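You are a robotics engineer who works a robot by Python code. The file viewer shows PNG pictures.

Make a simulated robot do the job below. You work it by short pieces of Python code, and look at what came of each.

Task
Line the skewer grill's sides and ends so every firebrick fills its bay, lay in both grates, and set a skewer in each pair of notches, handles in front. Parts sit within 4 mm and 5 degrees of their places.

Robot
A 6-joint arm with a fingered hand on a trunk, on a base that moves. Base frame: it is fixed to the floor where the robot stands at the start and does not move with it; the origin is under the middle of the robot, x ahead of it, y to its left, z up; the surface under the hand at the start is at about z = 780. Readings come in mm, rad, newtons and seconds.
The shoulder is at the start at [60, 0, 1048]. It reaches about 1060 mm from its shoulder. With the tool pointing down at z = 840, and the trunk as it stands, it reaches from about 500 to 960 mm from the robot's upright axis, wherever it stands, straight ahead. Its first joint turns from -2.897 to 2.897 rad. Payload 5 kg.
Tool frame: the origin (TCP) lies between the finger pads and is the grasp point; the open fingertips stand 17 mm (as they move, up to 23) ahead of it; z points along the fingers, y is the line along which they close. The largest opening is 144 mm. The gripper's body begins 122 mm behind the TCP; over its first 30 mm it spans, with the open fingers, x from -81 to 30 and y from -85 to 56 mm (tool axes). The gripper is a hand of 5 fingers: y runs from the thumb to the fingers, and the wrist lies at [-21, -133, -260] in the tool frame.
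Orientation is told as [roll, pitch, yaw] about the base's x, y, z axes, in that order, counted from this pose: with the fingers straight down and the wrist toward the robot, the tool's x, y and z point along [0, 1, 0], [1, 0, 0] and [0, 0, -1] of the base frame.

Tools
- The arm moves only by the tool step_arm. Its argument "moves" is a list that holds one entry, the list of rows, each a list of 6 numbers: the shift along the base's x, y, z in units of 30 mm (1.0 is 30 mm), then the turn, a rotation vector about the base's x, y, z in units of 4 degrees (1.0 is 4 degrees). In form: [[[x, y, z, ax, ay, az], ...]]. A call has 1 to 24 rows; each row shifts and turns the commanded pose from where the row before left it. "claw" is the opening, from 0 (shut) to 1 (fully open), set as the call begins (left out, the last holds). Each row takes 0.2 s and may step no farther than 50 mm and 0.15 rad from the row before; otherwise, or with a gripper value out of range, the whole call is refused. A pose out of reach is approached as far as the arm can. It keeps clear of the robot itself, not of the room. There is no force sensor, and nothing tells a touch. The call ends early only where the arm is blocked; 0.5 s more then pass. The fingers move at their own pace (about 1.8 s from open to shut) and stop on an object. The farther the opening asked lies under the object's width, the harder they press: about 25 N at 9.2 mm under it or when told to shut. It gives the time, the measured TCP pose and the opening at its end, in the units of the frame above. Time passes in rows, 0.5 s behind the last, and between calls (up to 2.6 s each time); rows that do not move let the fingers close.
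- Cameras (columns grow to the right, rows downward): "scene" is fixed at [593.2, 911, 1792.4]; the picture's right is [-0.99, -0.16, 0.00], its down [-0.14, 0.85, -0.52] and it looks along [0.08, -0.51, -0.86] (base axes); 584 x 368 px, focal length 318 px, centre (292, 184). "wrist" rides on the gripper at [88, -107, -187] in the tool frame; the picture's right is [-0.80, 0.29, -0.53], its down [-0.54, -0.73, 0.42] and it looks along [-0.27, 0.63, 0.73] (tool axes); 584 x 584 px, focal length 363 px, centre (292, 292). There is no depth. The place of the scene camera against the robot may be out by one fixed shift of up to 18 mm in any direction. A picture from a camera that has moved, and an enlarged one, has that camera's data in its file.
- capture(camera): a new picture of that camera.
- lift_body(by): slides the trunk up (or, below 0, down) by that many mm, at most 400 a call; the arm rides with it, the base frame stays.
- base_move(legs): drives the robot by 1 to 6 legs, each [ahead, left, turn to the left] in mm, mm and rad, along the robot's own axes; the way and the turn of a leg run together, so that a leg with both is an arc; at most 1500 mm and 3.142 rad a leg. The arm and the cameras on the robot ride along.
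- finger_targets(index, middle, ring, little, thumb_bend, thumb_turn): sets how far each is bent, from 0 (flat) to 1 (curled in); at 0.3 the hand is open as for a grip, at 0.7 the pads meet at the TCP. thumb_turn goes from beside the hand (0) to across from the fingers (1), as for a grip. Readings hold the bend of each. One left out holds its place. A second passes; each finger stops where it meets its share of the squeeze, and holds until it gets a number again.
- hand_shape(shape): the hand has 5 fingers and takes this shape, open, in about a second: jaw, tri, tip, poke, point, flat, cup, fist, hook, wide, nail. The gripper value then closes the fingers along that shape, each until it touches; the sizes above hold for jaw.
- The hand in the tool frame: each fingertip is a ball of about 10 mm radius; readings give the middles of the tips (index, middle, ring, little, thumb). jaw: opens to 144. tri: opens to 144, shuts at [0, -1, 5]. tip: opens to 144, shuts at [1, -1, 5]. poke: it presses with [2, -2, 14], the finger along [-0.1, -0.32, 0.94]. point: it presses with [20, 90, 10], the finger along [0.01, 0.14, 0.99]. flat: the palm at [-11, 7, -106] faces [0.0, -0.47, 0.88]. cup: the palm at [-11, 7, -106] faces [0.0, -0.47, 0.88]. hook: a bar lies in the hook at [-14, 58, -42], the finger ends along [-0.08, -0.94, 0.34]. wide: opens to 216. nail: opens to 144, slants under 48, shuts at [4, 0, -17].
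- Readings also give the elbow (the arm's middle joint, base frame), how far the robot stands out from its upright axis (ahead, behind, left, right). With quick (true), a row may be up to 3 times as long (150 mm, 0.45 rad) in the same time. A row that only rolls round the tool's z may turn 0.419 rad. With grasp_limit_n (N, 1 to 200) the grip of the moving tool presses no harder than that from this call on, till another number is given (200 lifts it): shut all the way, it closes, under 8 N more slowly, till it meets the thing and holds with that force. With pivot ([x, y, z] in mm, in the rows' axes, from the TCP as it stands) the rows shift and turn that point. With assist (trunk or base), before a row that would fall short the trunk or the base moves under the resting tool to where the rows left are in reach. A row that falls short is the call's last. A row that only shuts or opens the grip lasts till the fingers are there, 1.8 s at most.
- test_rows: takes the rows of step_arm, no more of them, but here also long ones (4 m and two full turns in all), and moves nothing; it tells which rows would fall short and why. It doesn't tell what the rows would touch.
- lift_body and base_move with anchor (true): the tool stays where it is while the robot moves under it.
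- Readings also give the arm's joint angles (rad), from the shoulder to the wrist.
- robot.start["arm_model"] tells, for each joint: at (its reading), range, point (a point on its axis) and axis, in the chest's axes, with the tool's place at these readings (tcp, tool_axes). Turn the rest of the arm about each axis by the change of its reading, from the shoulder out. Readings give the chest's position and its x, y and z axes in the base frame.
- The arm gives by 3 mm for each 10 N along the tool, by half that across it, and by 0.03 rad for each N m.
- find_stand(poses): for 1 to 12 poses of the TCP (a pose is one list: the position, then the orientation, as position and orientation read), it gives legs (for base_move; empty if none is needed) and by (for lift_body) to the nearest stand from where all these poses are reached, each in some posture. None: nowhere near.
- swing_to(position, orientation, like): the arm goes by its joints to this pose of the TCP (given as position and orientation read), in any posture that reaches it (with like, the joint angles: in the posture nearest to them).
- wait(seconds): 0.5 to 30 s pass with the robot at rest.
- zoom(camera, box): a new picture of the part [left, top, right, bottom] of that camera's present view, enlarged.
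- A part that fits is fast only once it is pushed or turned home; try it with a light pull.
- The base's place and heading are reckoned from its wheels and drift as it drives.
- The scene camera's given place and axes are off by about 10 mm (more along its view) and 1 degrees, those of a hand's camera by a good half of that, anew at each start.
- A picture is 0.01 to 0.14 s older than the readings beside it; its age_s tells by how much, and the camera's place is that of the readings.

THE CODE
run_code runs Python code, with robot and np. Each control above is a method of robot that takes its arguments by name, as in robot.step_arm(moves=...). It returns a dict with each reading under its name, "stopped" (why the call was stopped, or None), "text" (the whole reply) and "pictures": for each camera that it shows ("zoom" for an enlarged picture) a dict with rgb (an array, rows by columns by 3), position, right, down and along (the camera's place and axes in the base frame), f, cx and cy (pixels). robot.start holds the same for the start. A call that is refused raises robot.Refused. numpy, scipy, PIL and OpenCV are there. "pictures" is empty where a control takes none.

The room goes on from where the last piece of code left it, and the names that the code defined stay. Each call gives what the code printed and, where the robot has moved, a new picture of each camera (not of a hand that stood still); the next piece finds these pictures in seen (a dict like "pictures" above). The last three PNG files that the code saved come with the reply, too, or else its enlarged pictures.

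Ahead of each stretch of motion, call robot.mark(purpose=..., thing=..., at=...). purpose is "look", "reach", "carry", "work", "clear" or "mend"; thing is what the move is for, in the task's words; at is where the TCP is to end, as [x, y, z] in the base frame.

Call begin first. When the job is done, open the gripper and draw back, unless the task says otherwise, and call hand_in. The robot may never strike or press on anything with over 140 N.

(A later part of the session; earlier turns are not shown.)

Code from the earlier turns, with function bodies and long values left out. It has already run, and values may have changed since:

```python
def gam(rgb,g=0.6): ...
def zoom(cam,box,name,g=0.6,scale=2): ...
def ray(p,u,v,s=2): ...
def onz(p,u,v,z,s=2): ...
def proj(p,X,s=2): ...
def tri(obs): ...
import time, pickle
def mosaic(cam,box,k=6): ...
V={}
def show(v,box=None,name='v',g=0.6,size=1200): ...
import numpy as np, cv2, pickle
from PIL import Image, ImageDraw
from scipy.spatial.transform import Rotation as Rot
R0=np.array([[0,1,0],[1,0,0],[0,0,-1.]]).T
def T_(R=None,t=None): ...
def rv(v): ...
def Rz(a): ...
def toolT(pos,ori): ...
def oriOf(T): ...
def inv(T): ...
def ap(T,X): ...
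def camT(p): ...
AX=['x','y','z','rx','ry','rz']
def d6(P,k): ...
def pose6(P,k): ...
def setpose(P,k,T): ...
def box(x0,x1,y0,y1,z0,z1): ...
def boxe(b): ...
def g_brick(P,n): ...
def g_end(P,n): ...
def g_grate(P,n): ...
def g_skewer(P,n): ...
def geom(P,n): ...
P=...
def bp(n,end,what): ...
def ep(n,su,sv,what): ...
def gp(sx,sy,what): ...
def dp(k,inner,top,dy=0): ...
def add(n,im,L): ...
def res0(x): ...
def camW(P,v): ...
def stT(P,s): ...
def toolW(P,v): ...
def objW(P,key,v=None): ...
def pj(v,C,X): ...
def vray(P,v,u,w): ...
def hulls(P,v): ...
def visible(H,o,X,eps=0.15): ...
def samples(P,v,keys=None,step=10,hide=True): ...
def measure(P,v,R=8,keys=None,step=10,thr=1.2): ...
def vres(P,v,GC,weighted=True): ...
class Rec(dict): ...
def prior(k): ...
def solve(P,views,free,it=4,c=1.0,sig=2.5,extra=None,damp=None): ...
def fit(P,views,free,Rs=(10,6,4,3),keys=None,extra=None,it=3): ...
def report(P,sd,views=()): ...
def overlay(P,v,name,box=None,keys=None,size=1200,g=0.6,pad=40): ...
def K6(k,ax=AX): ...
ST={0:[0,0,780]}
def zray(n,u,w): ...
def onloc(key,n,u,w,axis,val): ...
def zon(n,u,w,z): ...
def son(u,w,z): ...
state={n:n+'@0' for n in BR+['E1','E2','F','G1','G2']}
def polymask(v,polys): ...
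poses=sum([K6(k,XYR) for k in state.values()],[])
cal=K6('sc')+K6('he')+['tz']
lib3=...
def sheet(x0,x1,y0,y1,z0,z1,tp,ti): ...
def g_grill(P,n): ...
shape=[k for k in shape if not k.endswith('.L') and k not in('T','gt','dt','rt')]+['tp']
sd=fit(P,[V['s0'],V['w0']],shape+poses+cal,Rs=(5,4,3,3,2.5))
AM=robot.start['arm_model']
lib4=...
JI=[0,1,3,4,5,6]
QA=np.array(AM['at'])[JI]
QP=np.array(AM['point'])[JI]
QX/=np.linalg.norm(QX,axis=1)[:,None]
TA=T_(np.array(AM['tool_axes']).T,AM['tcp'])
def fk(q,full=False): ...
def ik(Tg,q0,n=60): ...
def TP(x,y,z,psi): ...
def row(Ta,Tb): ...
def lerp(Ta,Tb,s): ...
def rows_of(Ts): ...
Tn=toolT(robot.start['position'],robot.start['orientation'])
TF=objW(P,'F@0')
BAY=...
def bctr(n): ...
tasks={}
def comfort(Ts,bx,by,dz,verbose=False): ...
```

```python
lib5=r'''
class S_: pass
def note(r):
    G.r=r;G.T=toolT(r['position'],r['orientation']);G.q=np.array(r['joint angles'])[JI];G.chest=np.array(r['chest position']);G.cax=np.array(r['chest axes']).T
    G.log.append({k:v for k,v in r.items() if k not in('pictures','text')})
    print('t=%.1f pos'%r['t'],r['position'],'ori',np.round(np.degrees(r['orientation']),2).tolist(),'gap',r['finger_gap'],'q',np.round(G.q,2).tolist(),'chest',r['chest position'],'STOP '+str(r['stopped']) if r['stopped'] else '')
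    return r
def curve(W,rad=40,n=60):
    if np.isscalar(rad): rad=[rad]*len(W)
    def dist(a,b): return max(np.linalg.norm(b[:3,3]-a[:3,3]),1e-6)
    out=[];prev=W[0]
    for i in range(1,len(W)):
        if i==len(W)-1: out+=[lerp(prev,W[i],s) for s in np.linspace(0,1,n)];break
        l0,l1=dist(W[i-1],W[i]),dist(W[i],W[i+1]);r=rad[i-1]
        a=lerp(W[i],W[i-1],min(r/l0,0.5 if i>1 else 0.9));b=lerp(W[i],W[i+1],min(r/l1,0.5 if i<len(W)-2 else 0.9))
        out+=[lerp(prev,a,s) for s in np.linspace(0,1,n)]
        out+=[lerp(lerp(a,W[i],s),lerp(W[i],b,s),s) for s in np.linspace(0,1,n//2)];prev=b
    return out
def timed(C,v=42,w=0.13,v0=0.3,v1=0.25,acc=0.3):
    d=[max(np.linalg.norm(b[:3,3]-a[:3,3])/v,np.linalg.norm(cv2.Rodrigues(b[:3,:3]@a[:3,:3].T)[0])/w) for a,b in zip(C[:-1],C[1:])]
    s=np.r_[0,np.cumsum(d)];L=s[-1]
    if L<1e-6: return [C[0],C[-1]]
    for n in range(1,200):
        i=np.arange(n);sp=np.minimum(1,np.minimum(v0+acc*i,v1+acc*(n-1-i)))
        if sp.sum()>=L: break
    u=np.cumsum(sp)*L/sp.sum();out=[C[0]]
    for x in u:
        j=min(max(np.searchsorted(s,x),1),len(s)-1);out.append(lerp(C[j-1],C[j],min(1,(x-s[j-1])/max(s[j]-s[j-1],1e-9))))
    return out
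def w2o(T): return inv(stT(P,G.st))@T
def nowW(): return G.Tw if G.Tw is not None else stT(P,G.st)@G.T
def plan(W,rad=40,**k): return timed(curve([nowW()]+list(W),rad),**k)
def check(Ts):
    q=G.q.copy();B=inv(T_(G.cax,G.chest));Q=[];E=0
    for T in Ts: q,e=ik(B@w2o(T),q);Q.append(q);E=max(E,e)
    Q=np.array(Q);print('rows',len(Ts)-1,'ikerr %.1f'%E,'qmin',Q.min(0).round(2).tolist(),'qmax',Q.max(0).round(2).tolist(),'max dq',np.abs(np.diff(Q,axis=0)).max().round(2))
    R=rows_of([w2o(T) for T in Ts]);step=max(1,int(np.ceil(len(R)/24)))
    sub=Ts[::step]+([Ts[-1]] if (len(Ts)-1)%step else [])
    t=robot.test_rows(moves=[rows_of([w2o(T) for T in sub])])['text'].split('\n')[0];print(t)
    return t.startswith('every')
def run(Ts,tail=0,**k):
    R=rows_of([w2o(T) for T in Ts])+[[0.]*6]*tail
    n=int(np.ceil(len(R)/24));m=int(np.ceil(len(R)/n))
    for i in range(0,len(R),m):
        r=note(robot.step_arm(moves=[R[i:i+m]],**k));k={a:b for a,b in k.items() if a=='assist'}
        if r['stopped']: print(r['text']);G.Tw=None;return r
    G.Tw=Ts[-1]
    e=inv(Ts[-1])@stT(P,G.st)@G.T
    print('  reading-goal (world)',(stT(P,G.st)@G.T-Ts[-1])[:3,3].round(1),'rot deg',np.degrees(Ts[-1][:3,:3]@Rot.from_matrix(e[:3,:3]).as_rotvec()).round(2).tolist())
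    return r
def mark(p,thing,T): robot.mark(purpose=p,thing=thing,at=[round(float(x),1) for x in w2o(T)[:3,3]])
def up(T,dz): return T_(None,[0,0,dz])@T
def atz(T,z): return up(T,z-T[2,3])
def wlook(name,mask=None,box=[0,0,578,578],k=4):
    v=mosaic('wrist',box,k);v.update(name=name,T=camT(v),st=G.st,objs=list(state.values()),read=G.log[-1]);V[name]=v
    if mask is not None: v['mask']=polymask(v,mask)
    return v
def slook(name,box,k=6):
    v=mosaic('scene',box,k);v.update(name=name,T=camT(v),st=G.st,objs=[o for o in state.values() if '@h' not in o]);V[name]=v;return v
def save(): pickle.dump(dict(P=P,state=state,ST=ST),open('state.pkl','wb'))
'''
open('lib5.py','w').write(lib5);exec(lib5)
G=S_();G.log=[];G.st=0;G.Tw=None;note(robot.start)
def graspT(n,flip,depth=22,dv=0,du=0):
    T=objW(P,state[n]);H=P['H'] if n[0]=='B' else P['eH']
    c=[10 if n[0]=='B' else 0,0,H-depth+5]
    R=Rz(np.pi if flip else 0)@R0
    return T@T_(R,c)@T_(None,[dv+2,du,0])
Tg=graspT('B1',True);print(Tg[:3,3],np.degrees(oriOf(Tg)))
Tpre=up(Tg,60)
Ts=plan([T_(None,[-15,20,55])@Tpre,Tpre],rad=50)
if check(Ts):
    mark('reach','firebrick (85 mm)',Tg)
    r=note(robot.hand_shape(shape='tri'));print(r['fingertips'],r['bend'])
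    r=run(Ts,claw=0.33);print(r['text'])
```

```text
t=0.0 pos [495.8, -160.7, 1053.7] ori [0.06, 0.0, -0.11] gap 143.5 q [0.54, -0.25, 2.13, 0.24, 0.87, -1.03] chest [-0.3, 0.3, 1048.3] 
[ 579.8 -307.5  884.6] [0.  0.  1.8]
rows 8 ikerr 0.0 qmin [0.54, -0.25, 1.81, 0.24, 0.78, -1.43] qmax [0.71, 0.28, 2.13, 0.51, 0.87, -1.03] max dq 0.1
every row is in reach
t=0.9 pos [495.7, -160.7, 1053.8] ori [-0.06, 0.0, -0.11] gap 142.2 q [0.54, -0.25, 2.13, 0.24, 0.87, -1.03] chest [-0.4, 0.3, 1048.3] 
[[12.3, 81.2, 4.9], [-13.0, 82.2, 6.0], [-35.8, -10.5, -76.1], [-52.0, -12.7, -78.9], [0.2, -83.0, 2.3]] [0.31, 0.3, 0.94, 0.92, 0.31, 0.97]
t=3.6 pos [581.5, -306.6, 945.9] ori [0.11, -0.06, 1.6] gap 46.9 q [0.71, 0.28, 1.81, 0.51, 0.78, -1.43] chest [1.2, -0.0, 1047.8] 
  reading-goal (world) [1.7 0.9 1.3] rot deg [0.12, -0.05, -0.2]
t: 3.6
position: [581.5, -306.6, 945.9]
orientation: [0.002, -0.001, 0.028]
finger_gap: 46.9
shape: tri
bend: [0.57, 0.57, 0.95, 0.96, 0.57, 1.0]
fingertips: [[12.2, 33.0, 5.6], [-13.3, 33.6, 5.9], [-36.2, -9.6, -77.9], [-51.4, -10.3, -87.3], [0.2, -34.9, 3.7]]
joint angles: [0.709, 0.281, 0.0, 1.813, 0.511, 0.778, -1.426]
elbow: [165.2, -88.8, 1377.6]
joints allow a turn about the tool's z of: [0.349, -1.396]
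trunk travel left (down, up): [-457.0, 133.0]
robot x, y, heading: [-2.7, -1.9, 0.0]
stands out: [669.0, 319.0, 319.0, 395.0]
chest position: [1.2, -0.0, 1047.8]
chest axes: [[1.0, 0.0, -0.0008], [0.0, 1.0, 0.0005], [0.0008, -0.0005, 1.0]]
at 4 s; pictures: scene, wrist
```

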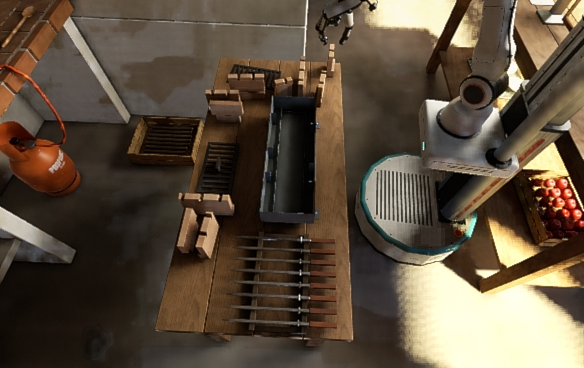

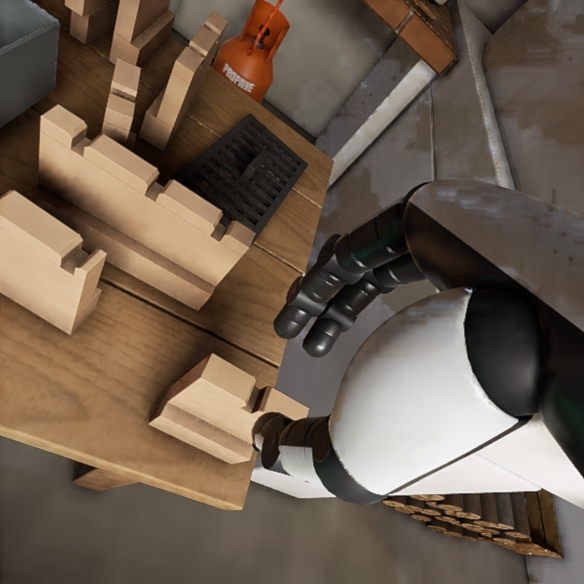

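```python
MASK_OPEN=[[(270,325),(300,275),(325,232),(385,205),(420,178),(584,178),(584,584),(390,584),(380,508),(330,502),(255,470),(248,425),(270,408),(328,410),(335,365),(305,360)]]
v=wlook('w1',MASK_OPEN)
keys=['B1@0','B2@0','B3@0','B4@0','B5@0','B6@0','G1@0','F@0']
sd=fit(P,[v],K6('vw1'),Rs=(16,10,6,4),keys=keys);report(P,sd,[v])
calv=['w0','w1']
sd=fit(P,[V['s0'],V['w0'],v],poses+cal+K6('vw1')+K6('vw0')+['B1.n0','B4.n0','H','H2','rW','rL','rH','rhl','rht','rhh'],Rs=(4,3,3));report(P,sd,[V['s0'],V['w0'],v])
overlay(P,v,'v1',box=[0,0,1500,2100])
```

```text
vw1.x=-0.51(0.05)  vw1.y=0.79(0.05)  vw1.z=-0.53(0.10)  vw1.rx=-0.00(0.02)  vw1.ry=0.02(0.02)  vw1.rz=0.01(0.01)
  w1 B1@0 n325 med0.98; B2@0 n271 med1.02; B3@0 n607 med0.58; B4@0 n130 med0.62; B5@0 n269 med0.60; B6@0 n127 med0.25; F@0 n176 med1.09; G1@0 n154 med0.54
B1@0.x=588.51(2.24)  B1@0.y=-309.19(1.99)  B1@0.rz=181.82(0.20)  B2@0.x=590.42(2.01)  B2@0.y=-122.49(1.99)  B2@0.rz=-2.14(0.21)  B3@0.x=700.30(2.05)  B3@0.y=-162.90(1.93)  B3@0.rz=184.62(0.18)  B4@0.x=751.23(1.98)  B4@0.y=-80.23(1.92)  B4@0.rz=-63.02(0.21)  B5@0.x=913.85(2.00)  B5@0.y=-97.64(1.97)  B5@0.rz=100.97(0.18)  B6@0.x=982.73(1.94)  B6@0.y=26.06(2.03)  B6@0.rz=-80.60(0.19)  B7@0.x=917.41(2.31)  B7@0.y=492.44(1.99)  B7@0.rz=-83.39(0.29)  B8@0.x=874.58(2.48)  B8@0.y=588.41(1.97)  B8@0.rz=1.52(0.31)  E1@0.x=960.61(1.93)  E1@0.y=60.33(2.01)  E1@0.rz=96.14(0.21)  E2@0.x=949.85(2.48)  E2@0.y=586.01(2.03)  E2@0.rz=6.00(0.32)  F@0.x=673.05(1.98)  F@0.y=237.55(1.94)  F@0.rz=6.06(0.18)  G1@0.x=912.07(2.14)  G1@0.y=-211.03(1.97)  G1@0.rz=86.88(0.19)  G2@0.x=938.67(2.05)  G2@0.y=297.25(2.00)  G2@0.rz=5.92(0.24)  sc.x=12.05(3.40)  sc.y=4.45(2.64)  sc.z=-9.59(3.23)  sc.rx=-0.48(0.05)  sc.ry=0.96(0.10)  sc.rz=-0.10(0.15)  he.x=-0.74(2.66)  he.y=0.50(2.30)  he.z=2.48(2.94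)  he.rx=0.20(0.12)  he.ry=0.38(0.11)  he.rz=0.38(0.15)  tz=787.80(3.48)  vw1.x=-0.28(0.37)  vw1.y=0.25(0.42)  vw1.z=-0.04(0.37)  vw1.rx=-0.04(0.08)  vw1.ry=-0.02(0.08)  vw1.rz=0.01(0.08)  vw0.x=0.27(0.38)  vw0.y=-0.24(0.41)  vw0.z=0.08(0.37)  vw0.rx=0.01(0.08)  vw0.ry=0.02(0.08)  vw0.rz=0.01(0.08)  B1.n0=0.53(0.11)  B4.n0=-6.95(0.23)  H=113.48(0.10)  H2=38.82(0.11)  rW=123.44(0.20)  rL=227.17(0.36)  rH=6.96(0.25)  rhl=48.90(0.61)  rht=9.63(0.32)  rhh=33.06(0.31)
  s0 B1@0 n79 med0.42; B2@0 n86 med0.38; B3@0 n122 med0.41; B4@0 n56 med0.41; B5@0 n145 med0.48; B6@0 n86 med0.35; B7@0 n155 med0.24; B8@0 n127 med0.34; E1@0 n91 med0.21; E2@0 n98 med0.57; F@0 n1722 med0.65; G1@0 n73 med0.45; G2@0 n166 med0.48
  w0 B1@0 n93 med0.25; B2@0 n224 med0.40; B3@0 n345 med0.35; B4@0 n105 med0.40; B5@0 n176 med0.26; B6@0 n163 med0.19; E1@0 n123 med0.17; F@0 n1257 med0.43; G1@0 n147 med0.83; G2@0 n157 med0.30
  w1 B1@0 n327 med0.33; B2@0 n270 med0.73; B3@0 n607 med0.42; B4@0 n137 med0.26; B5@0 n270 med0.29; B6@0 n126 med0.33; E1@0 n59 med0.37; F@0 n177 med0.46; G1@0 n154 med0.25
v1 box [0, 0, 1500, 2100] scale 0.571
at 4 s; pictures: v1.png
```

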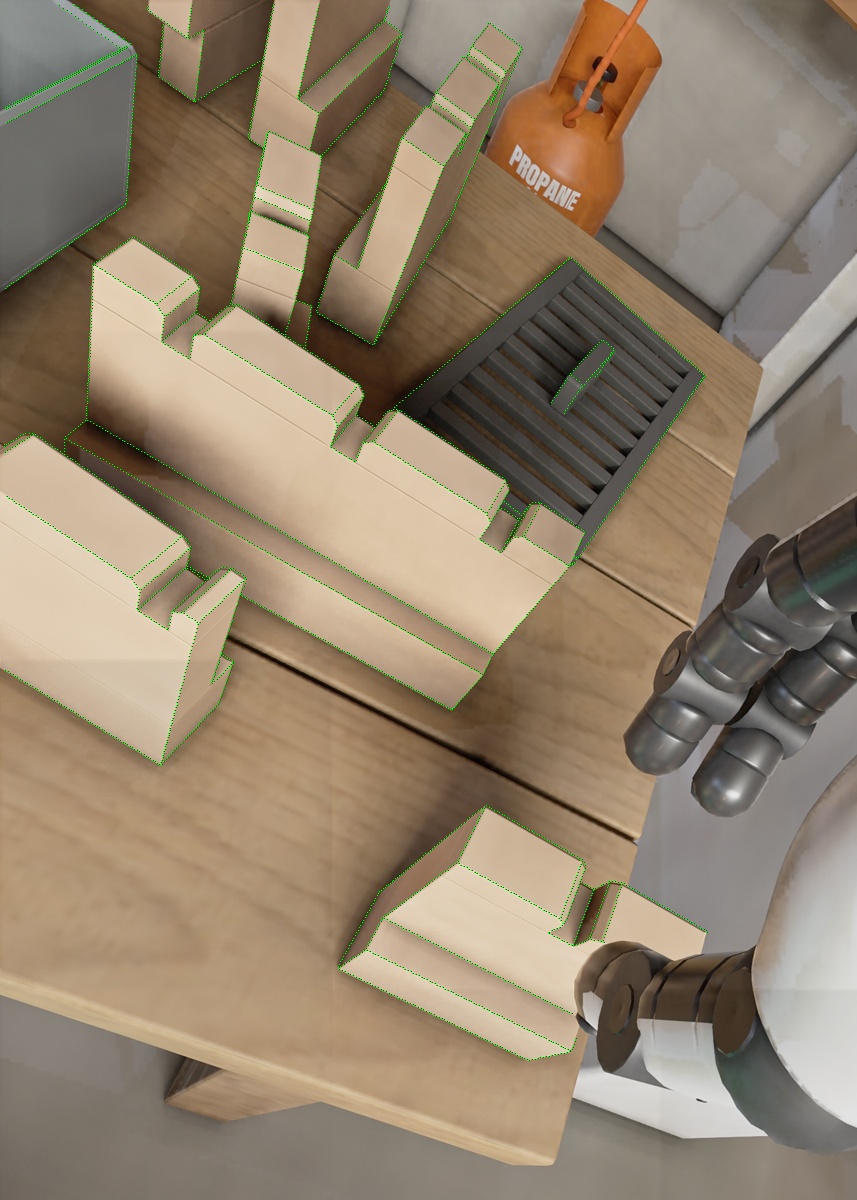

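```python
def tipsov(v,vw,name,pad=60,size=1100,rad=10,sel=(0,1,4)):
    tips=ap(toolW(P,vw),np.array(vw['read']['fingertips'])[list(sel)]);C=camW(P,v);q=pj(v,C,tips)
    rr=rad*v['f']/ap(inv(C),tips)[:,2]
    box=[int(x) for x in(q[:,0].min()-pad-rr[0],q[:,1].min()-pad-rr[0],q[:,0].max()+pad+rr[0],q[:,1].max()+pad+rr[0])]
    im=Image.fromarray(gam(v['rgb'],.55)).crop(box);s=size/max(im.size);im=im.resize((int(im.width*s),int(im.height*s)),Image.BICUBIC);D=ImageDraw.Draw(im)
    for X in tips:
        d=X-C[:3,3];d/=np.linalg.norm(d);a=np.cross(d,[0,0,1]);a/=np.linalg.norm(a);b=np.cross(d,a)
        t=np.linspace(0,2*np.pi,60)[:,None]
        for p_ in (pj(v,C,X+rad*(a*np.cos(t)+b*np.sin(t)))-box[:2])*s: D.ellipse([p_[0]-1,p_[1]-1,p_[0]+1,p_[1]+1],fill=(255,0,0))
    im.save(name+'.png');print(name,box,s,'px/mm',rr/rad*s)
vs=slook('s1',[290,0,387,61])
tipsov(V['w1'],V['w1'],'v1');tipsov(vs,V['w1'],'v2')
```

```text
v1 [955, 1178, 1374, 1831] 1.6845329249617151 px/mm [10.   9.7 12. ]
v2 [132, 167, 377, 337] 4.489795918367347 px/mm [6.3 6.3 6.3]
at 4 s; pictures: v1.png, v2.png
```

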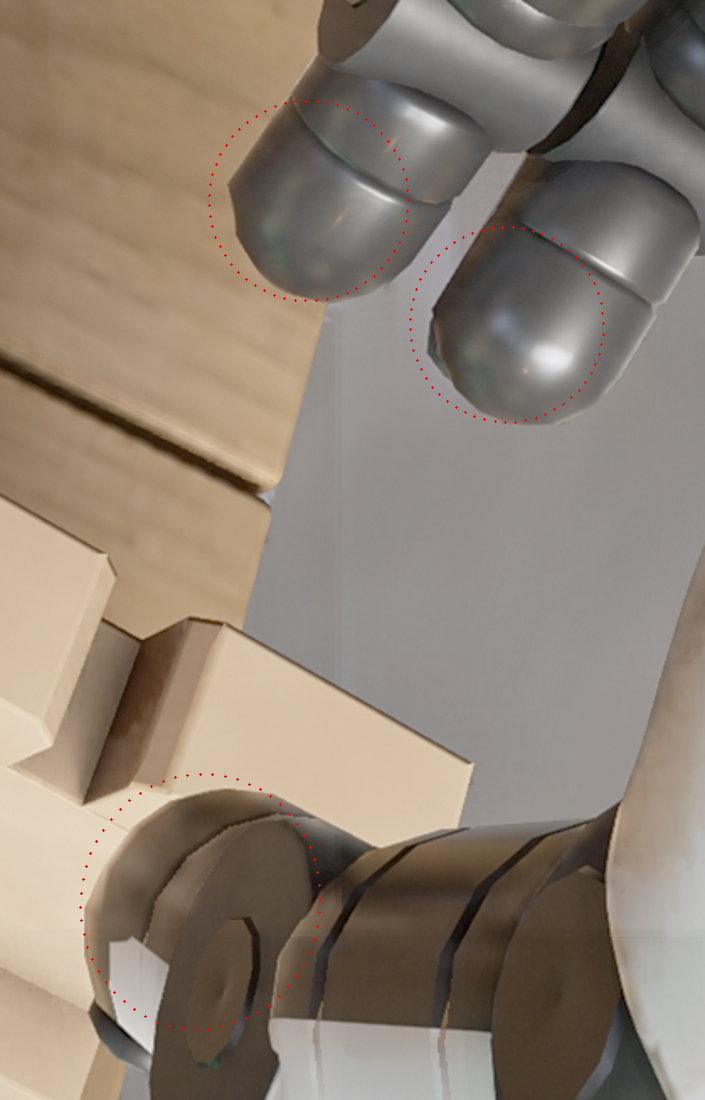

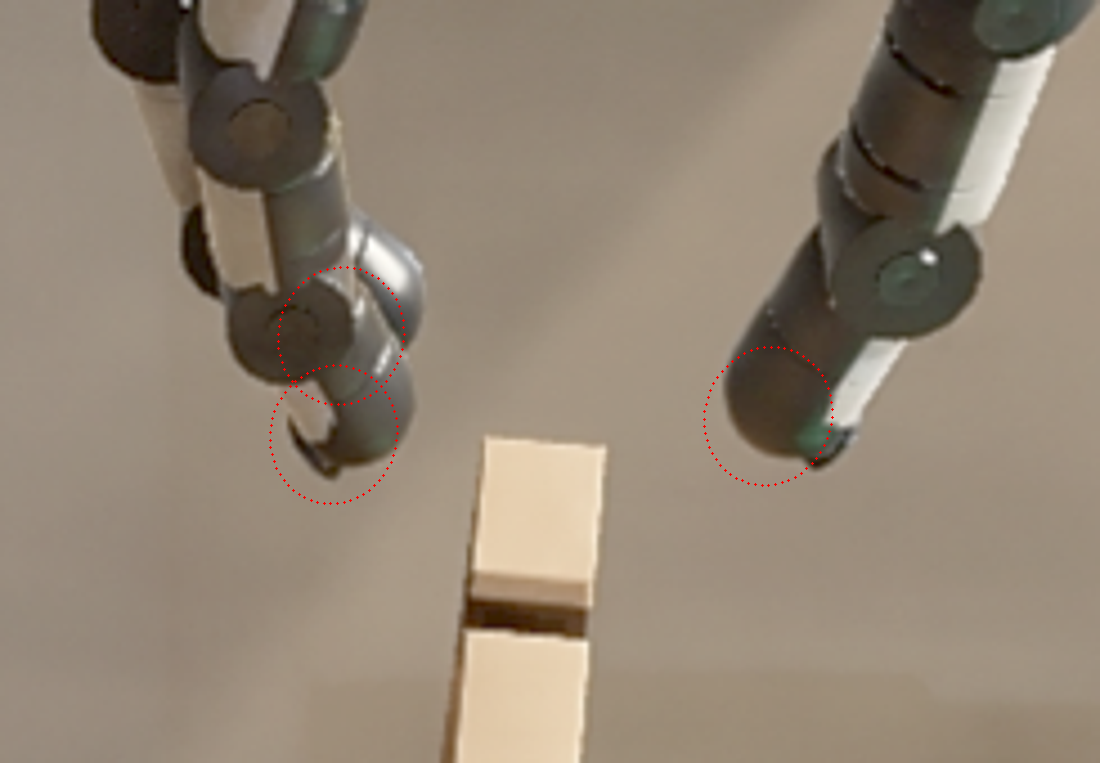

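```python
TIP=[]
def addtip(v,vw,box,s,L,sig):
    for i,u,w in L: TIP.append((v,vw,i,np.array([u,w])/s+box[:2],sig))
addtip(V['w1'],V['w1'],[955,1178],1.6845,[(0,328,203),(1,528,331),(4,210,913)],5)
addtip(vs,V['w1'],[132,167],4.4898,[(0,355,403),(4,787,393)],1.3)
def xtip(P):
    return np.concatenate([(pj(v,camW(P,v),ap(toolW(P,vw),vw['read']['fingertips'][i]))-m)/sg for v,vw,i,m,sg in TIP])
sd=fit(P,[V['s0'],V['w0'],V['w1']],poses+cal+K6('vw1')+K6('vw0'),Rs=(3,3),extra=xtip);report(P,{k:s for k,s in sd.items() if k in cal or k[0] in'vF' or k[:2]=='B1'})
print(xtip(P))
G.Tw=toolW(P,V['w1'])
Tg=graspT('B1',True,dv=-1.6);print(Tg[:3,3],G.Tw[:3,3])
```

```text
B1@0.x=591.08(0.66)  B1@0.y=-309.30(0.70)  B1@0.rz=181.94(0.17)  F@0.x=674.62(1.27)  F@0.y=237.60(0.74)  F@0.rz=6.17(0.15)  sc.x=11.91(3.09)  sc.y=6.59(1.19)  sc.z=-5.36(1.23)  sc.rx=-0.49(0.05)  sc.ry=0.90(0.09)  sc.rz=-0.19(0.13)  he.x=-2.26(0.54)  he.y=1.09(0.70)  he.z=7.52(0.93)  he.rx=0.26(0.11)  he.ry=0.32(0.10)  he.rz=0.29(0.13)  tz=783.02(0.89)  vw1.x=-0.25(0.37)  vw1.y=0.37(0.41)  vw1.z=-0.06(0.37)  vw1.rx=-0.04(0.08)  vw1.ry=-0.02(0.08)  vw1.rz=0.02(0.08)  vw0.x=0.23(0.38)  vw0.y=-0.37(0.39)  vw0.z=0.08(0.37)  vw0.rx=-0.00(0.08)  vw0.ry=0.02(0.08)  vw0.rz=0.02(0.08)
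[-0.3 -0.2 -0.1 -0.4  0.8  0.6 -0.5  1.1  0.2 -0.3]
[ 581.1 -309.2  879.5] [ 580.4 -306.8  945.7]
at 4 s; pictures: none, as the robot has not moved
```

```python
def bayT(n,dx=0,dz=0,dy=0):
    s,y=BAY[n]
    return objW(P,'F@0')@T_(Rz(np.pi if s>0 else 0),[s*(P['gW']/2-0.9-dx),y+dy,P['gzf']+dz])
def grip(n,**k):
    r=note(robot.step_arm(moves=[[[0.]*6]],claw=0,**k));print(r['fingertips'],r['bend'])
    key=n+'@h';setpose(P,key,T_(R0)@inv(nowW())@objW(P,state[n]));G.held=n
    return r
def inhand(n): return T_(R0.T)@pose6(P,n+'@h')
run(plan([Tg],v=25))
r=grip('B1')
if 14<r['finger_gap']<24:
    state['B1']='B1@h'
    Th=bayT('B1',1.5,80)@inv(inhand('B1'))
    Ts=plan([atz(Tg,1025),atz(Th,1025),Th],rad=[50,30],v=38)
    if check(Ts):
        mark('carry','firebrick (85 mm)',bayT('B1')@inv(inhand('B1')))
        r=run(Ts);print(r['fingertips'],r['bend'])
```

```text
t=5.2 pos [581.0, -311.3, 878.2] ori [-0.23, 0.17, 2.35] gap 46.9 q [0.71, 0.38, 1.86, 0.68, 0.66, -1.58] chest [1.3, -0.1, 1047.8] 
  reading-goal (world) [-0.1 -2.1 -1.3] rot deg [-0.24, 0.16, 0.41]
t=7.3 pos [582.1, -310.0, 880.1] ori [-0.23, -0.06, 2.35] gap 13.8 q [0.71, 0.38, 1.86, 0.69, 0.66, -1.58] chest [1.4, -0.1, 1047.8] 
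[[12.9, 17.3, 5.1], [-13.5, 16.7, 4.5], [-35.3, -8.6, -87.3], [-51.1, -8.6, -94.3], [0.6, -18.3, 4.4]] [0.66, 0.66, 0.99, 1.0, 0.66, 1.0]
at 7 s; pictures: scene, wrist
```

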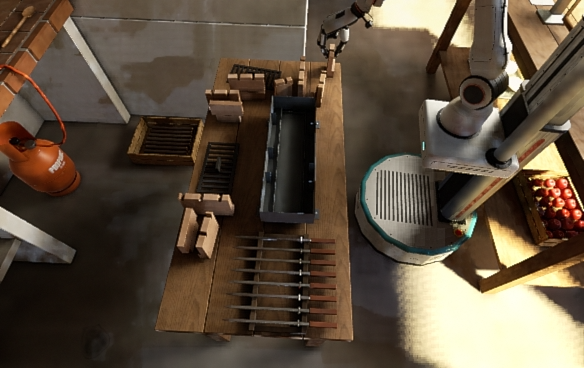

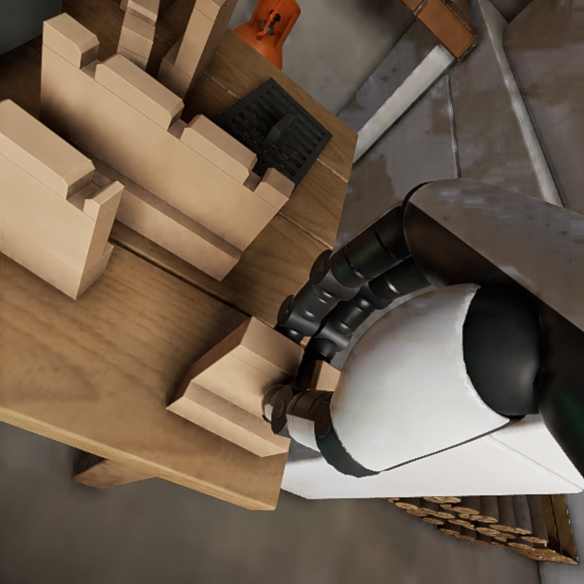

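```python
MASK_GRIP=[[(272,325),(280,296),(300,278),(318,245),(385,205),(420,178),(584,178),(584,584),(390,584),(380,482),(335,476),(318,458),(268,436),(259,402),(272,381),(293,378),(298,346)]]
state['B1']='B1@h'
v=wlook('w2',MASK_GRIP)
sd=fit(P,[v],K6('vw2')+K6('B1@h'),Rs=(20,12,6,4,3));report(P,sd,[v])
print('brick in world',objW(P,'B1@h',v).round(3).tolist())
overlay(P,v,'v1',box=[500,1000,1600,2000])
print(len(G.log));
for l in G.log: print(l['t'],l['position'],l['orientation'],l['joint angles'],l['chest position'],l['chest axes'])
```

```text
vw2.x=1.02(0.04)  vw2.y=0.24(0.06)  vw2.z=-0.54(0.10)  vw2.rx=-0.04(0.02)  vw2.ry=-0.03(0.02)  vw2.rz=-0.03(0.01)  B1@h.x=9.45(0.16)  B1@h.y=0.06(0.17)  B1@h.z=-96.80(0.64)  B1@h.rx=-0.15(0.08)  B1@h.ry=0.09(0.13)  B1@h.rz=-179.85(0.10)
  w2 B1@h n274 med0.32; B2@0 n338 med0.85; B3@0 n681 med0.46; B4@0 n92 med0.53; B5@0 n152 med0.25; B6@0 n15 med0.53; F@0 n27 med0.14; G1@0 n148 med0.32
brick in world [[-0.999, 0.04, -0.002, 590.504], [-0.04, -0.999, 0.001, -309.349], [-0.002, 0.001, 1.0, 782.725], [0.0, 0.0, 0.0, 1.0]]
v1 box [500, 1000, 1600, 2000] scale 1.091
5
0.0 [495.8, -160.7, 1053.7] [0.001, 0.0, -0.002] [0.539, -0.25, 0.0, 2.126, 0.243, 0.869, -1.03] [-0.3, 0.3, 1048.3] [[1.0, 0.0, -0.0003], [0.0, 1.0, -0.0001], [0.0003, 0.0001, 1.0]]
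0.9 [495.7, -160.7, 1053.8] [-0.001, 0.0, -0.002] [0.538, -0.25, 0.0, 2.128, 0.241, 0.869, -1.028] [-0.4, 0.3, 1048.3] [[1.0, 0.0, -0.0003], [0.0, 1.0, -0.0001], [0.0003, 0.0001, 1.0]]
3.6 [581.5, -306.6, 945.9] [0.002, -0.001, 0.028] [0.709, 0.281, 0.0, 1.813, 0.511, 0.778, -1.426] [1.2, -0.0, 1047.8] [[1.0, 0.0, -0.0008], [0.0, 1.0, 0.0005], [0.0008, -0.0005, 1.0]]
5.2 [581.0, -311.3, 878.2] [-0.004, 0.003, 0.041] [0.712, 0.375, 0.0, 1.861, 0.681, 0.663, -1.578] [1.3, -0.1, 1047.8] [[1.0, 0.0, -0.0009], [0.0, 1.0, 0.0006], [0.0009, -0.0006, 1.0]]
7.3 [582.1, -310.0, 880.1] [-0.004, -0.001, 0.041] [0.71, 0.375, 0.0, 1.862, 0.686, 0.66, -1.581] [1.4, -0.1, 1047.8] [[1.0, 0.0, -0.001], [0.0, 1.0, 0.0005], [0.001, -0.0005, 1.0]]
at 7 s; pictures: v1.png
```

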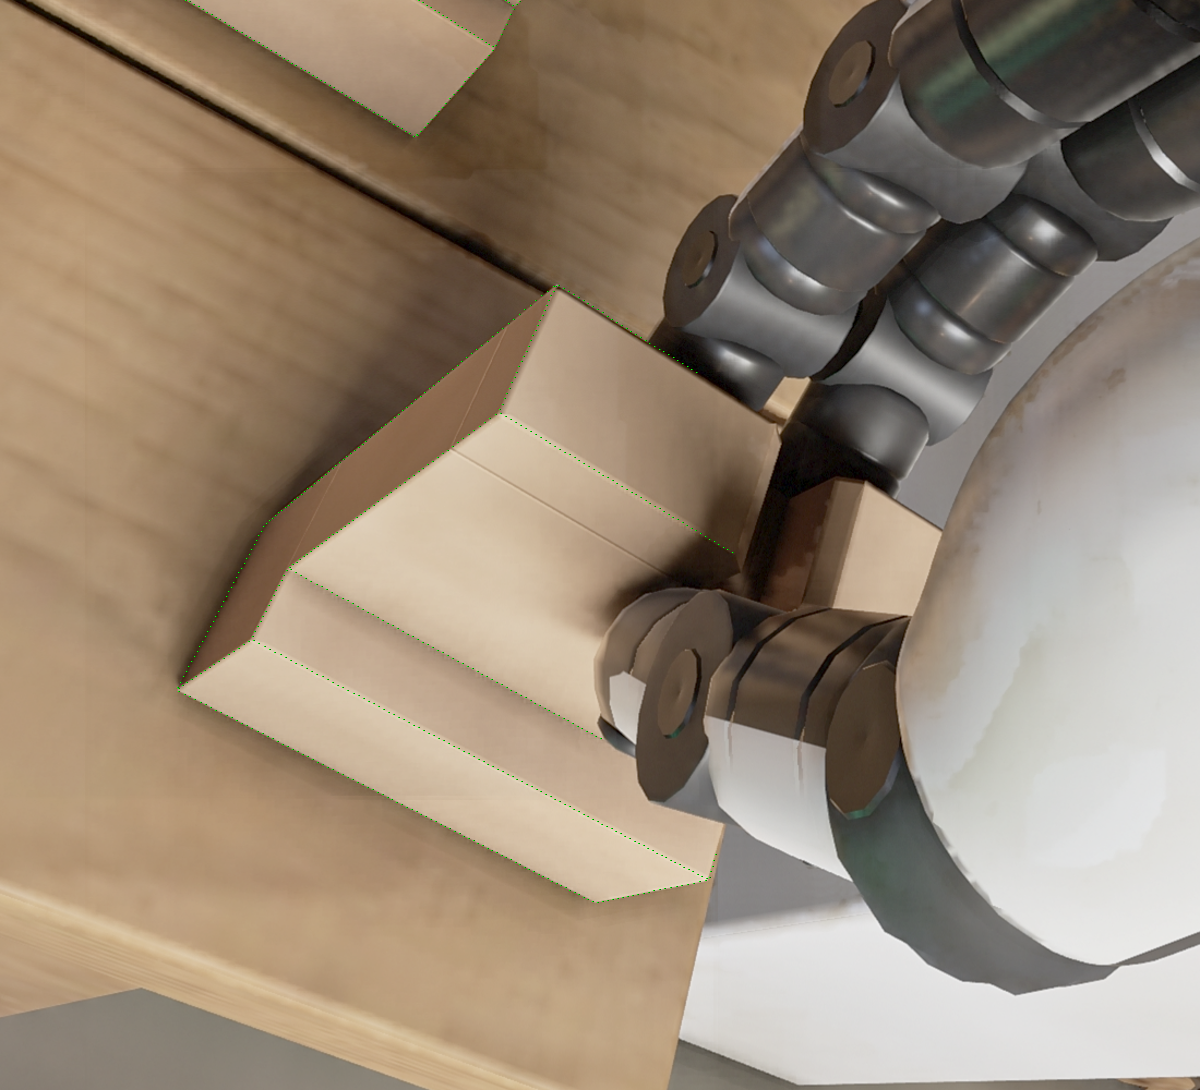

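```python
G.Tw=toolW(P,V['w2'])
Th=bayT('B1',1.5,80)@inv(inhand('B1'))
Ts=plan([atz(G.Tw,1025),atz(Th,1025),Th],rad=[50,30],v=38)
if check(Ts):
    mark('carry','firebrick (85 mm)',bayT('B1')@inv(inhand('B1')))
    r=run(Ts,tail=1);print(r['fingertips'],r['bend'])
```

```text
rows 17 ikerr 0.0 qmin [-0.01, 0.18, 1.47, -0.08, 0.66, -1.58] qmax [0.71, 0.42, 1.86, 0.69, 0.91, -0.34] max dq 0.1
every row is in reach
t=11.7 pos [770.3, 37.6, 991.6] ori [-0.11, 0.11, 5.79] gap 13.3 q [-0.01, 0.42, 1.5, -0.08, 0.68, -0.33] chest [1.9, 0.3, 1047.5] 
  reading-goal (world) [ 0.3  0.3 -1.2] rot deg [0.03, 0.02, -0.23]
[[12.1, 17.3, 6.0], [-12.7, 17.1, 6.0], [-36.6, -6.5, -92.6], [-53.4, -6.5, -100.8], [0.6, -18.3, 4.4]] [0.66, 0.67, 1.0, 1.0, 0.66, 1.0]
at 12 s; pictures: scene, wrist
```

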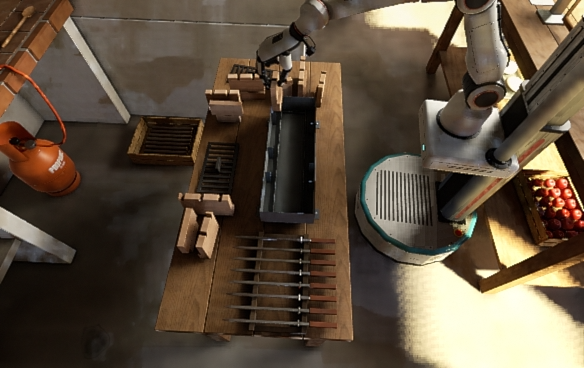

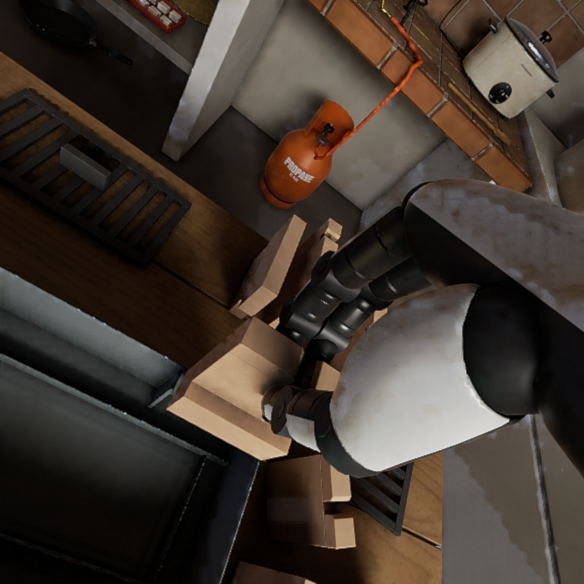

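```python
lib6=r'''
def objW(P,key,v=None):
    n,tag=key.split('@')
    if tag[0]=='h': return toolW(P,v.get('w',v))@T_(R0.T)@pose6(P,key)
    T=pose6(P,key)
    if tag[0]=='g': return objW(P,'F@0')@T
    T[2,3]+=P['tz']; return T
def sboxof(X,pad=8):
    v=dict(cam='scene',T=V['s0']['T'],f=317.7,cx=292,cy=184);q=pj(v,camW(P,v),X)
    b=[int(q[:,0].min()-pad),int(q[:,1].min()-pad),int(q[:,0].max()+pad),int(q[:,1].max()+pad)]
    b[0]=max(b[0],0);b[1]=max(b[1],0);b[2]=max(b[2],b[0]+98);b[3]=max(b[3],b[1]+62)
    return b
def rel(n,v,goal=None):
    goal=bayT(n) if goal is None else goal
    Fi=inv(objW(P,'F@0'));A=Fi@objW(P,state[n],v);B=Fi@goal
    d=A[:3,3]-B[:3,3];w=np.degrees(Rot.from_matrix(A[:3,:3]@B[:3,:3].T).as_rotvec())
    print(n,'off its place (grill axes): mm',d.round(2).tolist(),'deg',w.round(2).tolist());return d,w
def slook2(name,vw,X):
    v=slook(name,sboxof(X));v['w']=vw;v['objs']=list(state.values());return v
def corners(key,v=None): return ap(objW(P,key,v),np.concatenate(geom(P,key.split('@')[0])[0]))
'''
open('lib6.py','w').write(lib6);exec(lib6)
def newhand(n,tag):
    k=n+'@h'+tag
    for a in AX: P[k+'.'+a]=P[state[n]+'.'+a]
    state[n]=k;return k
def inhand(n): return T_(R0.T)@pose6(P,state[n])
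k=newhand('B1','3')
v=wlook('w3',MASK_GRIP)
vs=slook2('s3',v,np.vstack([corners(k,v),corners('F@0')]))
sd=fit(P,[v],K6('vw3')+K6(k),Rs=(16,10,6,4,3));report(P,sd,[v]);rel('B1',v)
P1=dict(P)
sd=fit(P,[v,vs],K6('vw3')+K6(k),Rs=(4,3,3));report(P,sd,[v,vs]);rel('B1',v)
overlay(P,v,'v1',box=[0,800,1700,2312],g=.5);overlay(P,vs,'v2',keys=[k],pad=90)
```

```text
vw3.x=1.08(0.11)  vw3.y=-0.18(0.07)  vw3.z=-0.56(0.10)  vw3.rx=-0.04(0.02)  vw3.ry=0.02(0.03)  vw3.rz=-0.11(0.01)  B1@h3.x=8.08(0.15)  B1@h3.y=-1.20(0.14)  B1@h3.z=-96.99(0.57)  B1@h3.rx=0.27(0.07)  B1@h3.ry=-0.54(0.11)  B1@h3.rz=-181.23(0.09)
  w3 B1@h3 n273 med0.17; B3@0 n30 med0.80; B4@0 n180 med0.57; B6@0 n59 med0.50; E1@0 n172 med0.50; F@0 n1817 med0.79; G1@0 n34 med0.83; G2@0 n248 med0.57
B1 off its place (grill axes): mm [-4.67, 0.11, 78.84] deg [-0.35, 0.73, -1.7]
vw3.x=1.07(0.11)  vw3.y=-0.17(0.07)  vw3.z=-0.54(0.10)  vw3.rx=-0.04(0.02)  vw3.ry=0.02(0.03)  vw3.rz=-0.11(0.01)  B1@h3.x=8.22(0.10)  B1@h3.y=-1.30(0.11)  B1@h3.z=-97.53(0.35)  B1@h3.rx=0.27(0.06)  B1@h3.ry=-0.61(0.08)  B1@h3.rz=-181.25(0.09)
  w3 B1@h3 n278 med0.17; B3@0 n30 med0.77; B4@0 n179 med0.57; B6@0 n59 med0.41; E1@0 n172 med0.53; F@0 n1821 med0.82; G1@0 n34 med0.78; G2@0 n245 med0.56
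  s3 B1@h3 n105 med0.41; B2@0 n86 med0.39; B3@0 n100 med0.38; B4@0 n29 med0.47; B5@0 n67 med0.52; F@0 n1665 med0.64; G1@0 n36 med0.64
B1 off its place (grill axes): mm [-4.53, -0.01, 78.28] deg [-0.35, 0.8, -1.72]
v1 box [0, 800, 1700, 2312] scale 0.706
v2 box [26, 0, 279, 377] scale 3.183
at 12 s; pictures: v1.png, v2.png
```

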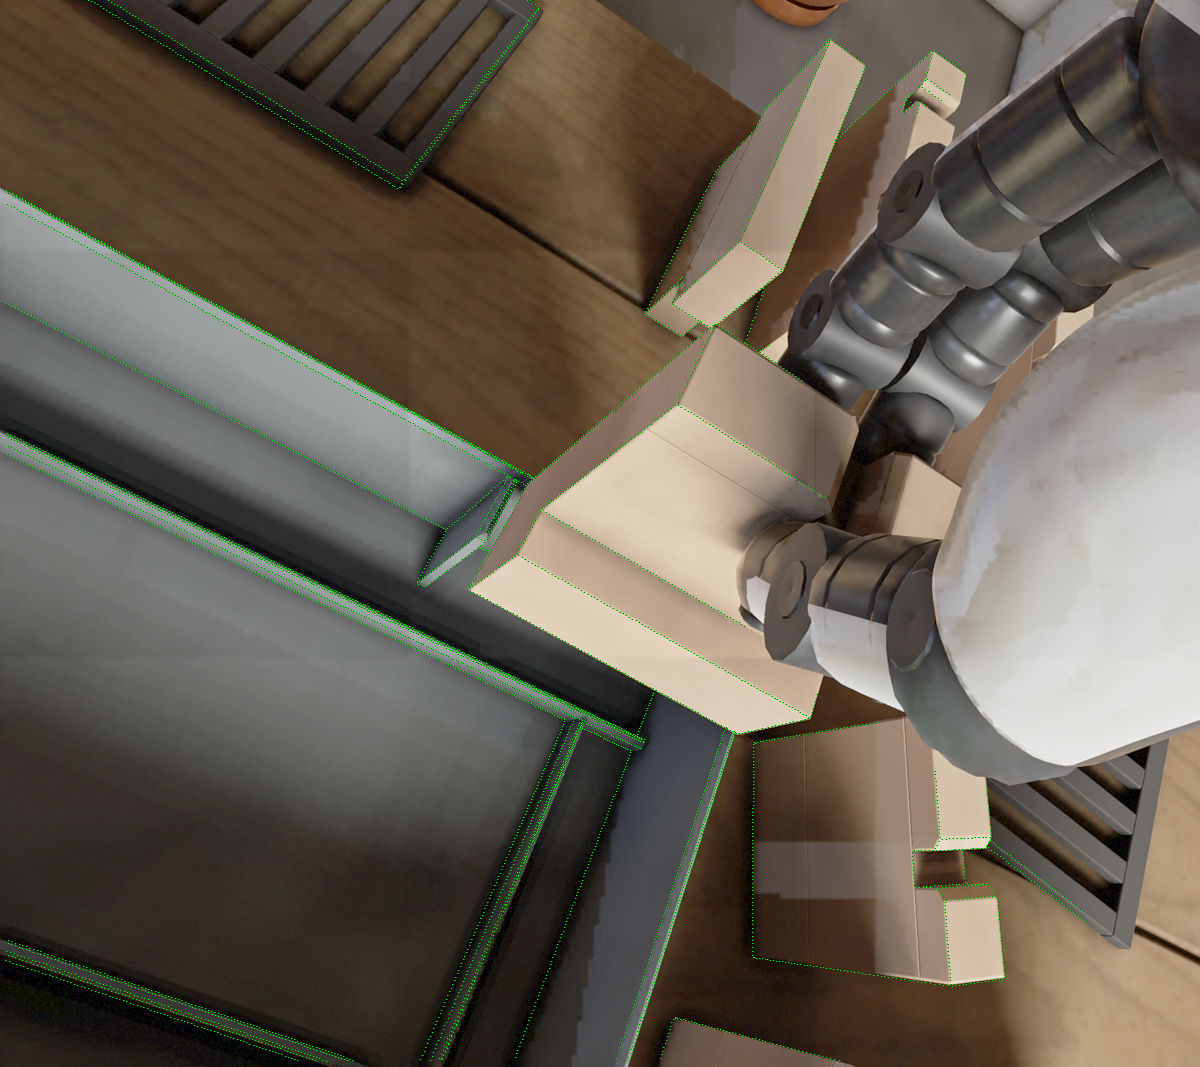

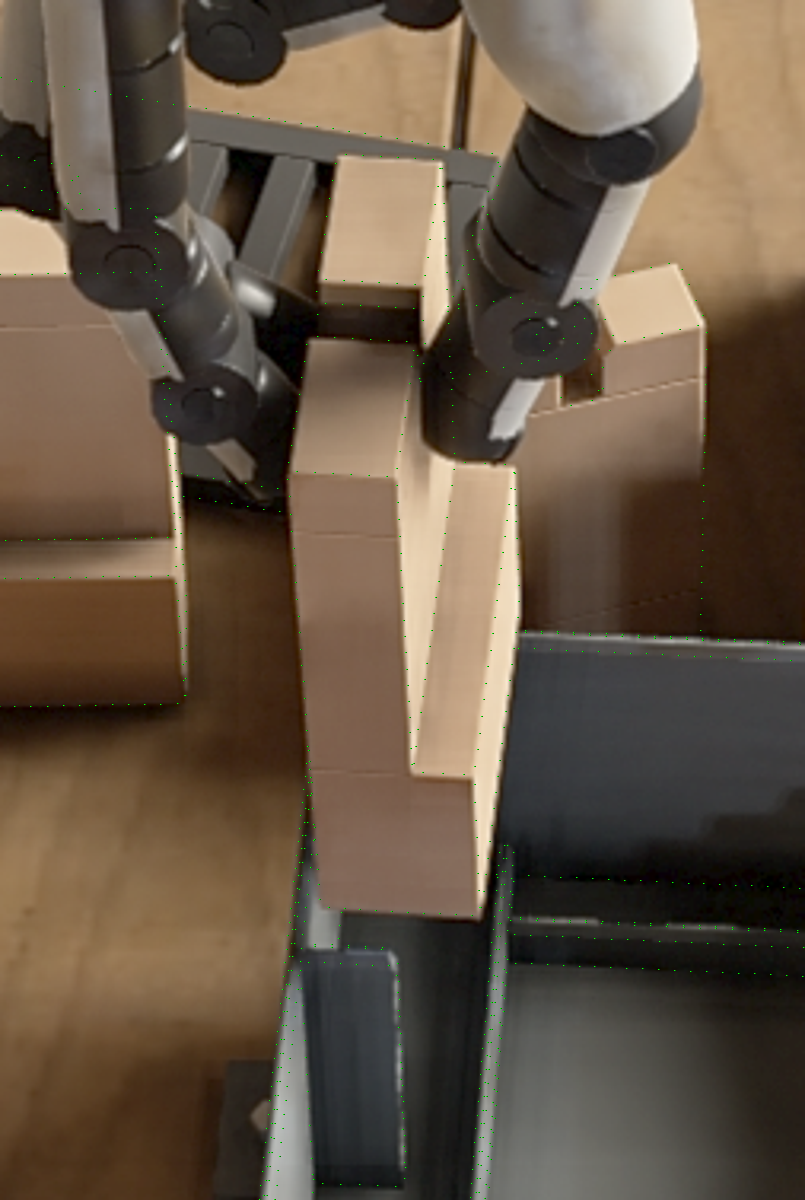

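```python
WV=['w0','w1','w2','w3']
gshape=['gW','gL','gzf','gzr','gzb','cw','rh','ew','dd','dz','tp','ti','rt','dt','gt','df0']
bshape=['H','H2','T2','nw','nd','nc','nch','eL','el','eH','eh','eT','rW','rL','rH','rhl','rht','rhh']
allv=[V[k] for k in ['s0','s3']+WV]
t0=time.time()
sd=fit(P,allv,poses+cal+sum([K6('v'+k) for k in WV],[])+gshape+bshape+K6('B1@h')+K6('B1@h3'),Rs=(3,3),extra=xtip,it=2)
report(P,{k:s for k,s in sd.items() if k not in poses or k[0]=='F'},allv);rel('B1',V['w3']);print(time.time()-t0)
overlay(P,V['w3'],'v1',box=[400,1350,1150,2000],g=.5)
```

```text
F@0.x=675.44(0.77)  F@0.y=236.91(0.66)  F@0.rz=6.08(0.08)  sc.x=10.31(1.76)  sc.y=5.60(1.11)  sc.z=-5.03(1.23)  sc.rx=-0.51(0.04)  sc.ry=0.94(0.06)  sc.rz=-0.09(0.07)  he.x=-2.42(0.46)  he.y=0.92(0.58)  he.z=7.53(0.91)  he.rx=0.22(0.07)  he.ry=0.38(0.07)  he.rz=0.34(0.08)  tz=782.73(0.84)  vw0.x=-0.06(0.30)  vw0.y=-0.29(0.27)  vw0.z=0.32(0.29)  vw0.rx=0.03(0.06)  vw0.ry=0.03(0.06)  vw0.rz=0.06(0.06)  vw1.x=-0.75(0.26)  vw1.y=0.13(0.31)  vw1.z=0.20(0.27)  vw1.rx=-0.02(0.06)  vw1.ry=-0.01(0.06)  vw1.rz=0.06(0.06)  vw2.x=0.51(0.26)  vw2.y=0.01(0.31)  vw2.z=-0.27(0.28)  vw2.rx=-0.01(0.06)  vw2.ry=-0.03(0.06)  vw2.rz=0.00(0.06)  vw3.x=0.27(0.36)  vw3.y=0.19(0.38)  vw3.z=-0.24(0.29)  vw3.rx=-0.05(0.06)  vw3.ry=-0.01(0.07)  vw3.rz=-0.07(0.06)  gW=170.09(0.15)  gL=506.14(0.37)  gzf=32.79(0.19)  gzr=102.98(0.17)  gzb=29.12(0.17)  cw=33.74(0.11)  rh=12.36(0.19)  ew=22.33(0.15)  dd=19.33(0.17)  dz=102.39(0.51)  tp=3.73(0.13)  ti=1.33(0.06)  rt=2.92(0.09)  dt=3.00(0.16)  gt=2.88(0.09)  df0=-164.95(0.18)  H=113.46(0.12)  H2=38.85(0.09)  T2=32.03(0.04)  nw=9.48(0.05)  nd=14.09(0.08)  nc=2.94(0.04)  nch=3.12(0.08)  eL=125.88(0.43)  el=95.11(0.55)  eH=99.59(0.26)  eh=40.83(0.29)  eT=19.97(0.11)  rW=123.45(0.15)  rL=227.08(0.34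)  rH=6.74(0.21)  rhl=49.23(0.44)  rht=9.47(0.21)  rhh=32.94(0.24)  B1@h.x=9.47(0.51)  B1@h.y=0.10(0.63)  B1@h.z=-96.40(0.99)  B1@h.rx=-0.11(0.10)  B1@h.ry=0.27(0.13)  B1@h.rz=-179.92(0.14)  B1@h3.x=8.24(0.49)  B1@h3.y=-1.33(0.63)  B1@h3.z=-97.35(0.88)  B1@h3.rx=0.30(0.09)  B1@h3.ry=-0.56(0.10)  B1@h3.rz=-181.31(0.13)
  s0 B1@0 n79 med0.41; B2@0 n86 med0.42; B3@0 n122 med0.40; B4@0 n56 med0.41; B5@0 n145 med0.50; B6@0 n87 med0.27; B7@0 n155 med0.23; B8@0 n125 med0.32; E1@0 n91 med0.27; E2@0 n98 med0.54; F@0 n1718 med0.60; G1@0 n73 med0.56; G2@0 n166 med0.52
  s3 B1@h3 n105 med0.40; B2@0 n86 med0.41; B3@0 n100 med0.35; B4@0 n29 med0.32; B5@0 n67 med0.56; F@0 n1666 med0.61; G1@0 n35 med0.46
  w0 B1@0 n93 med0.24; B2@0 n224 med0.45; B3@0 n345 med0.38; B4@0 n104 med0.39; B5@0 n177 med0.27; B6@0 n164 med0.20; E1@0 n123 med0.24; F@0 n1261 med0.39; G1@0 n147 med0.69; G2@0 n158 med0.25
  w1 B1@0 n328 med0.32; B2@0 n270 med0.69; B3@0 n608 med0.40; B4@0 n137 med0.26; B5@0 n270 med0.29; B6@0 n126 med0.38; E1@0 n59 med0.30; F@0 n176 med0.26; G1@0 n154 med0.33
  w2 B1@h n276 med0.20; B2@0 n338 med0.74; B3@0 n681 med0.38; B4@0 n92 med0.36; B5@0 n150 med0.22; B6@0 n15 med0.57; F@0 n27 med0.13; G1@0 n149 med0.29
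  w3 B1@h3 n278 med0.13; B3@0 n30 med0.16; B4@0 n180 med0.68; B6@0 n59 med0.38; E1@0 n172 med0.32; F@0 n1718 med0.59; G1@0 n34 med0.48; G2@0 n244 med0.51
B1 off its place (grill axes): mm [-4.6, 0.01, 78.67] deg [-0.4, 0.74, -1.73]
14.71817660331726
v1 box [400, 1350, 1150, 2000] scale 1.600
at 12 s; pictures: v1.png
```

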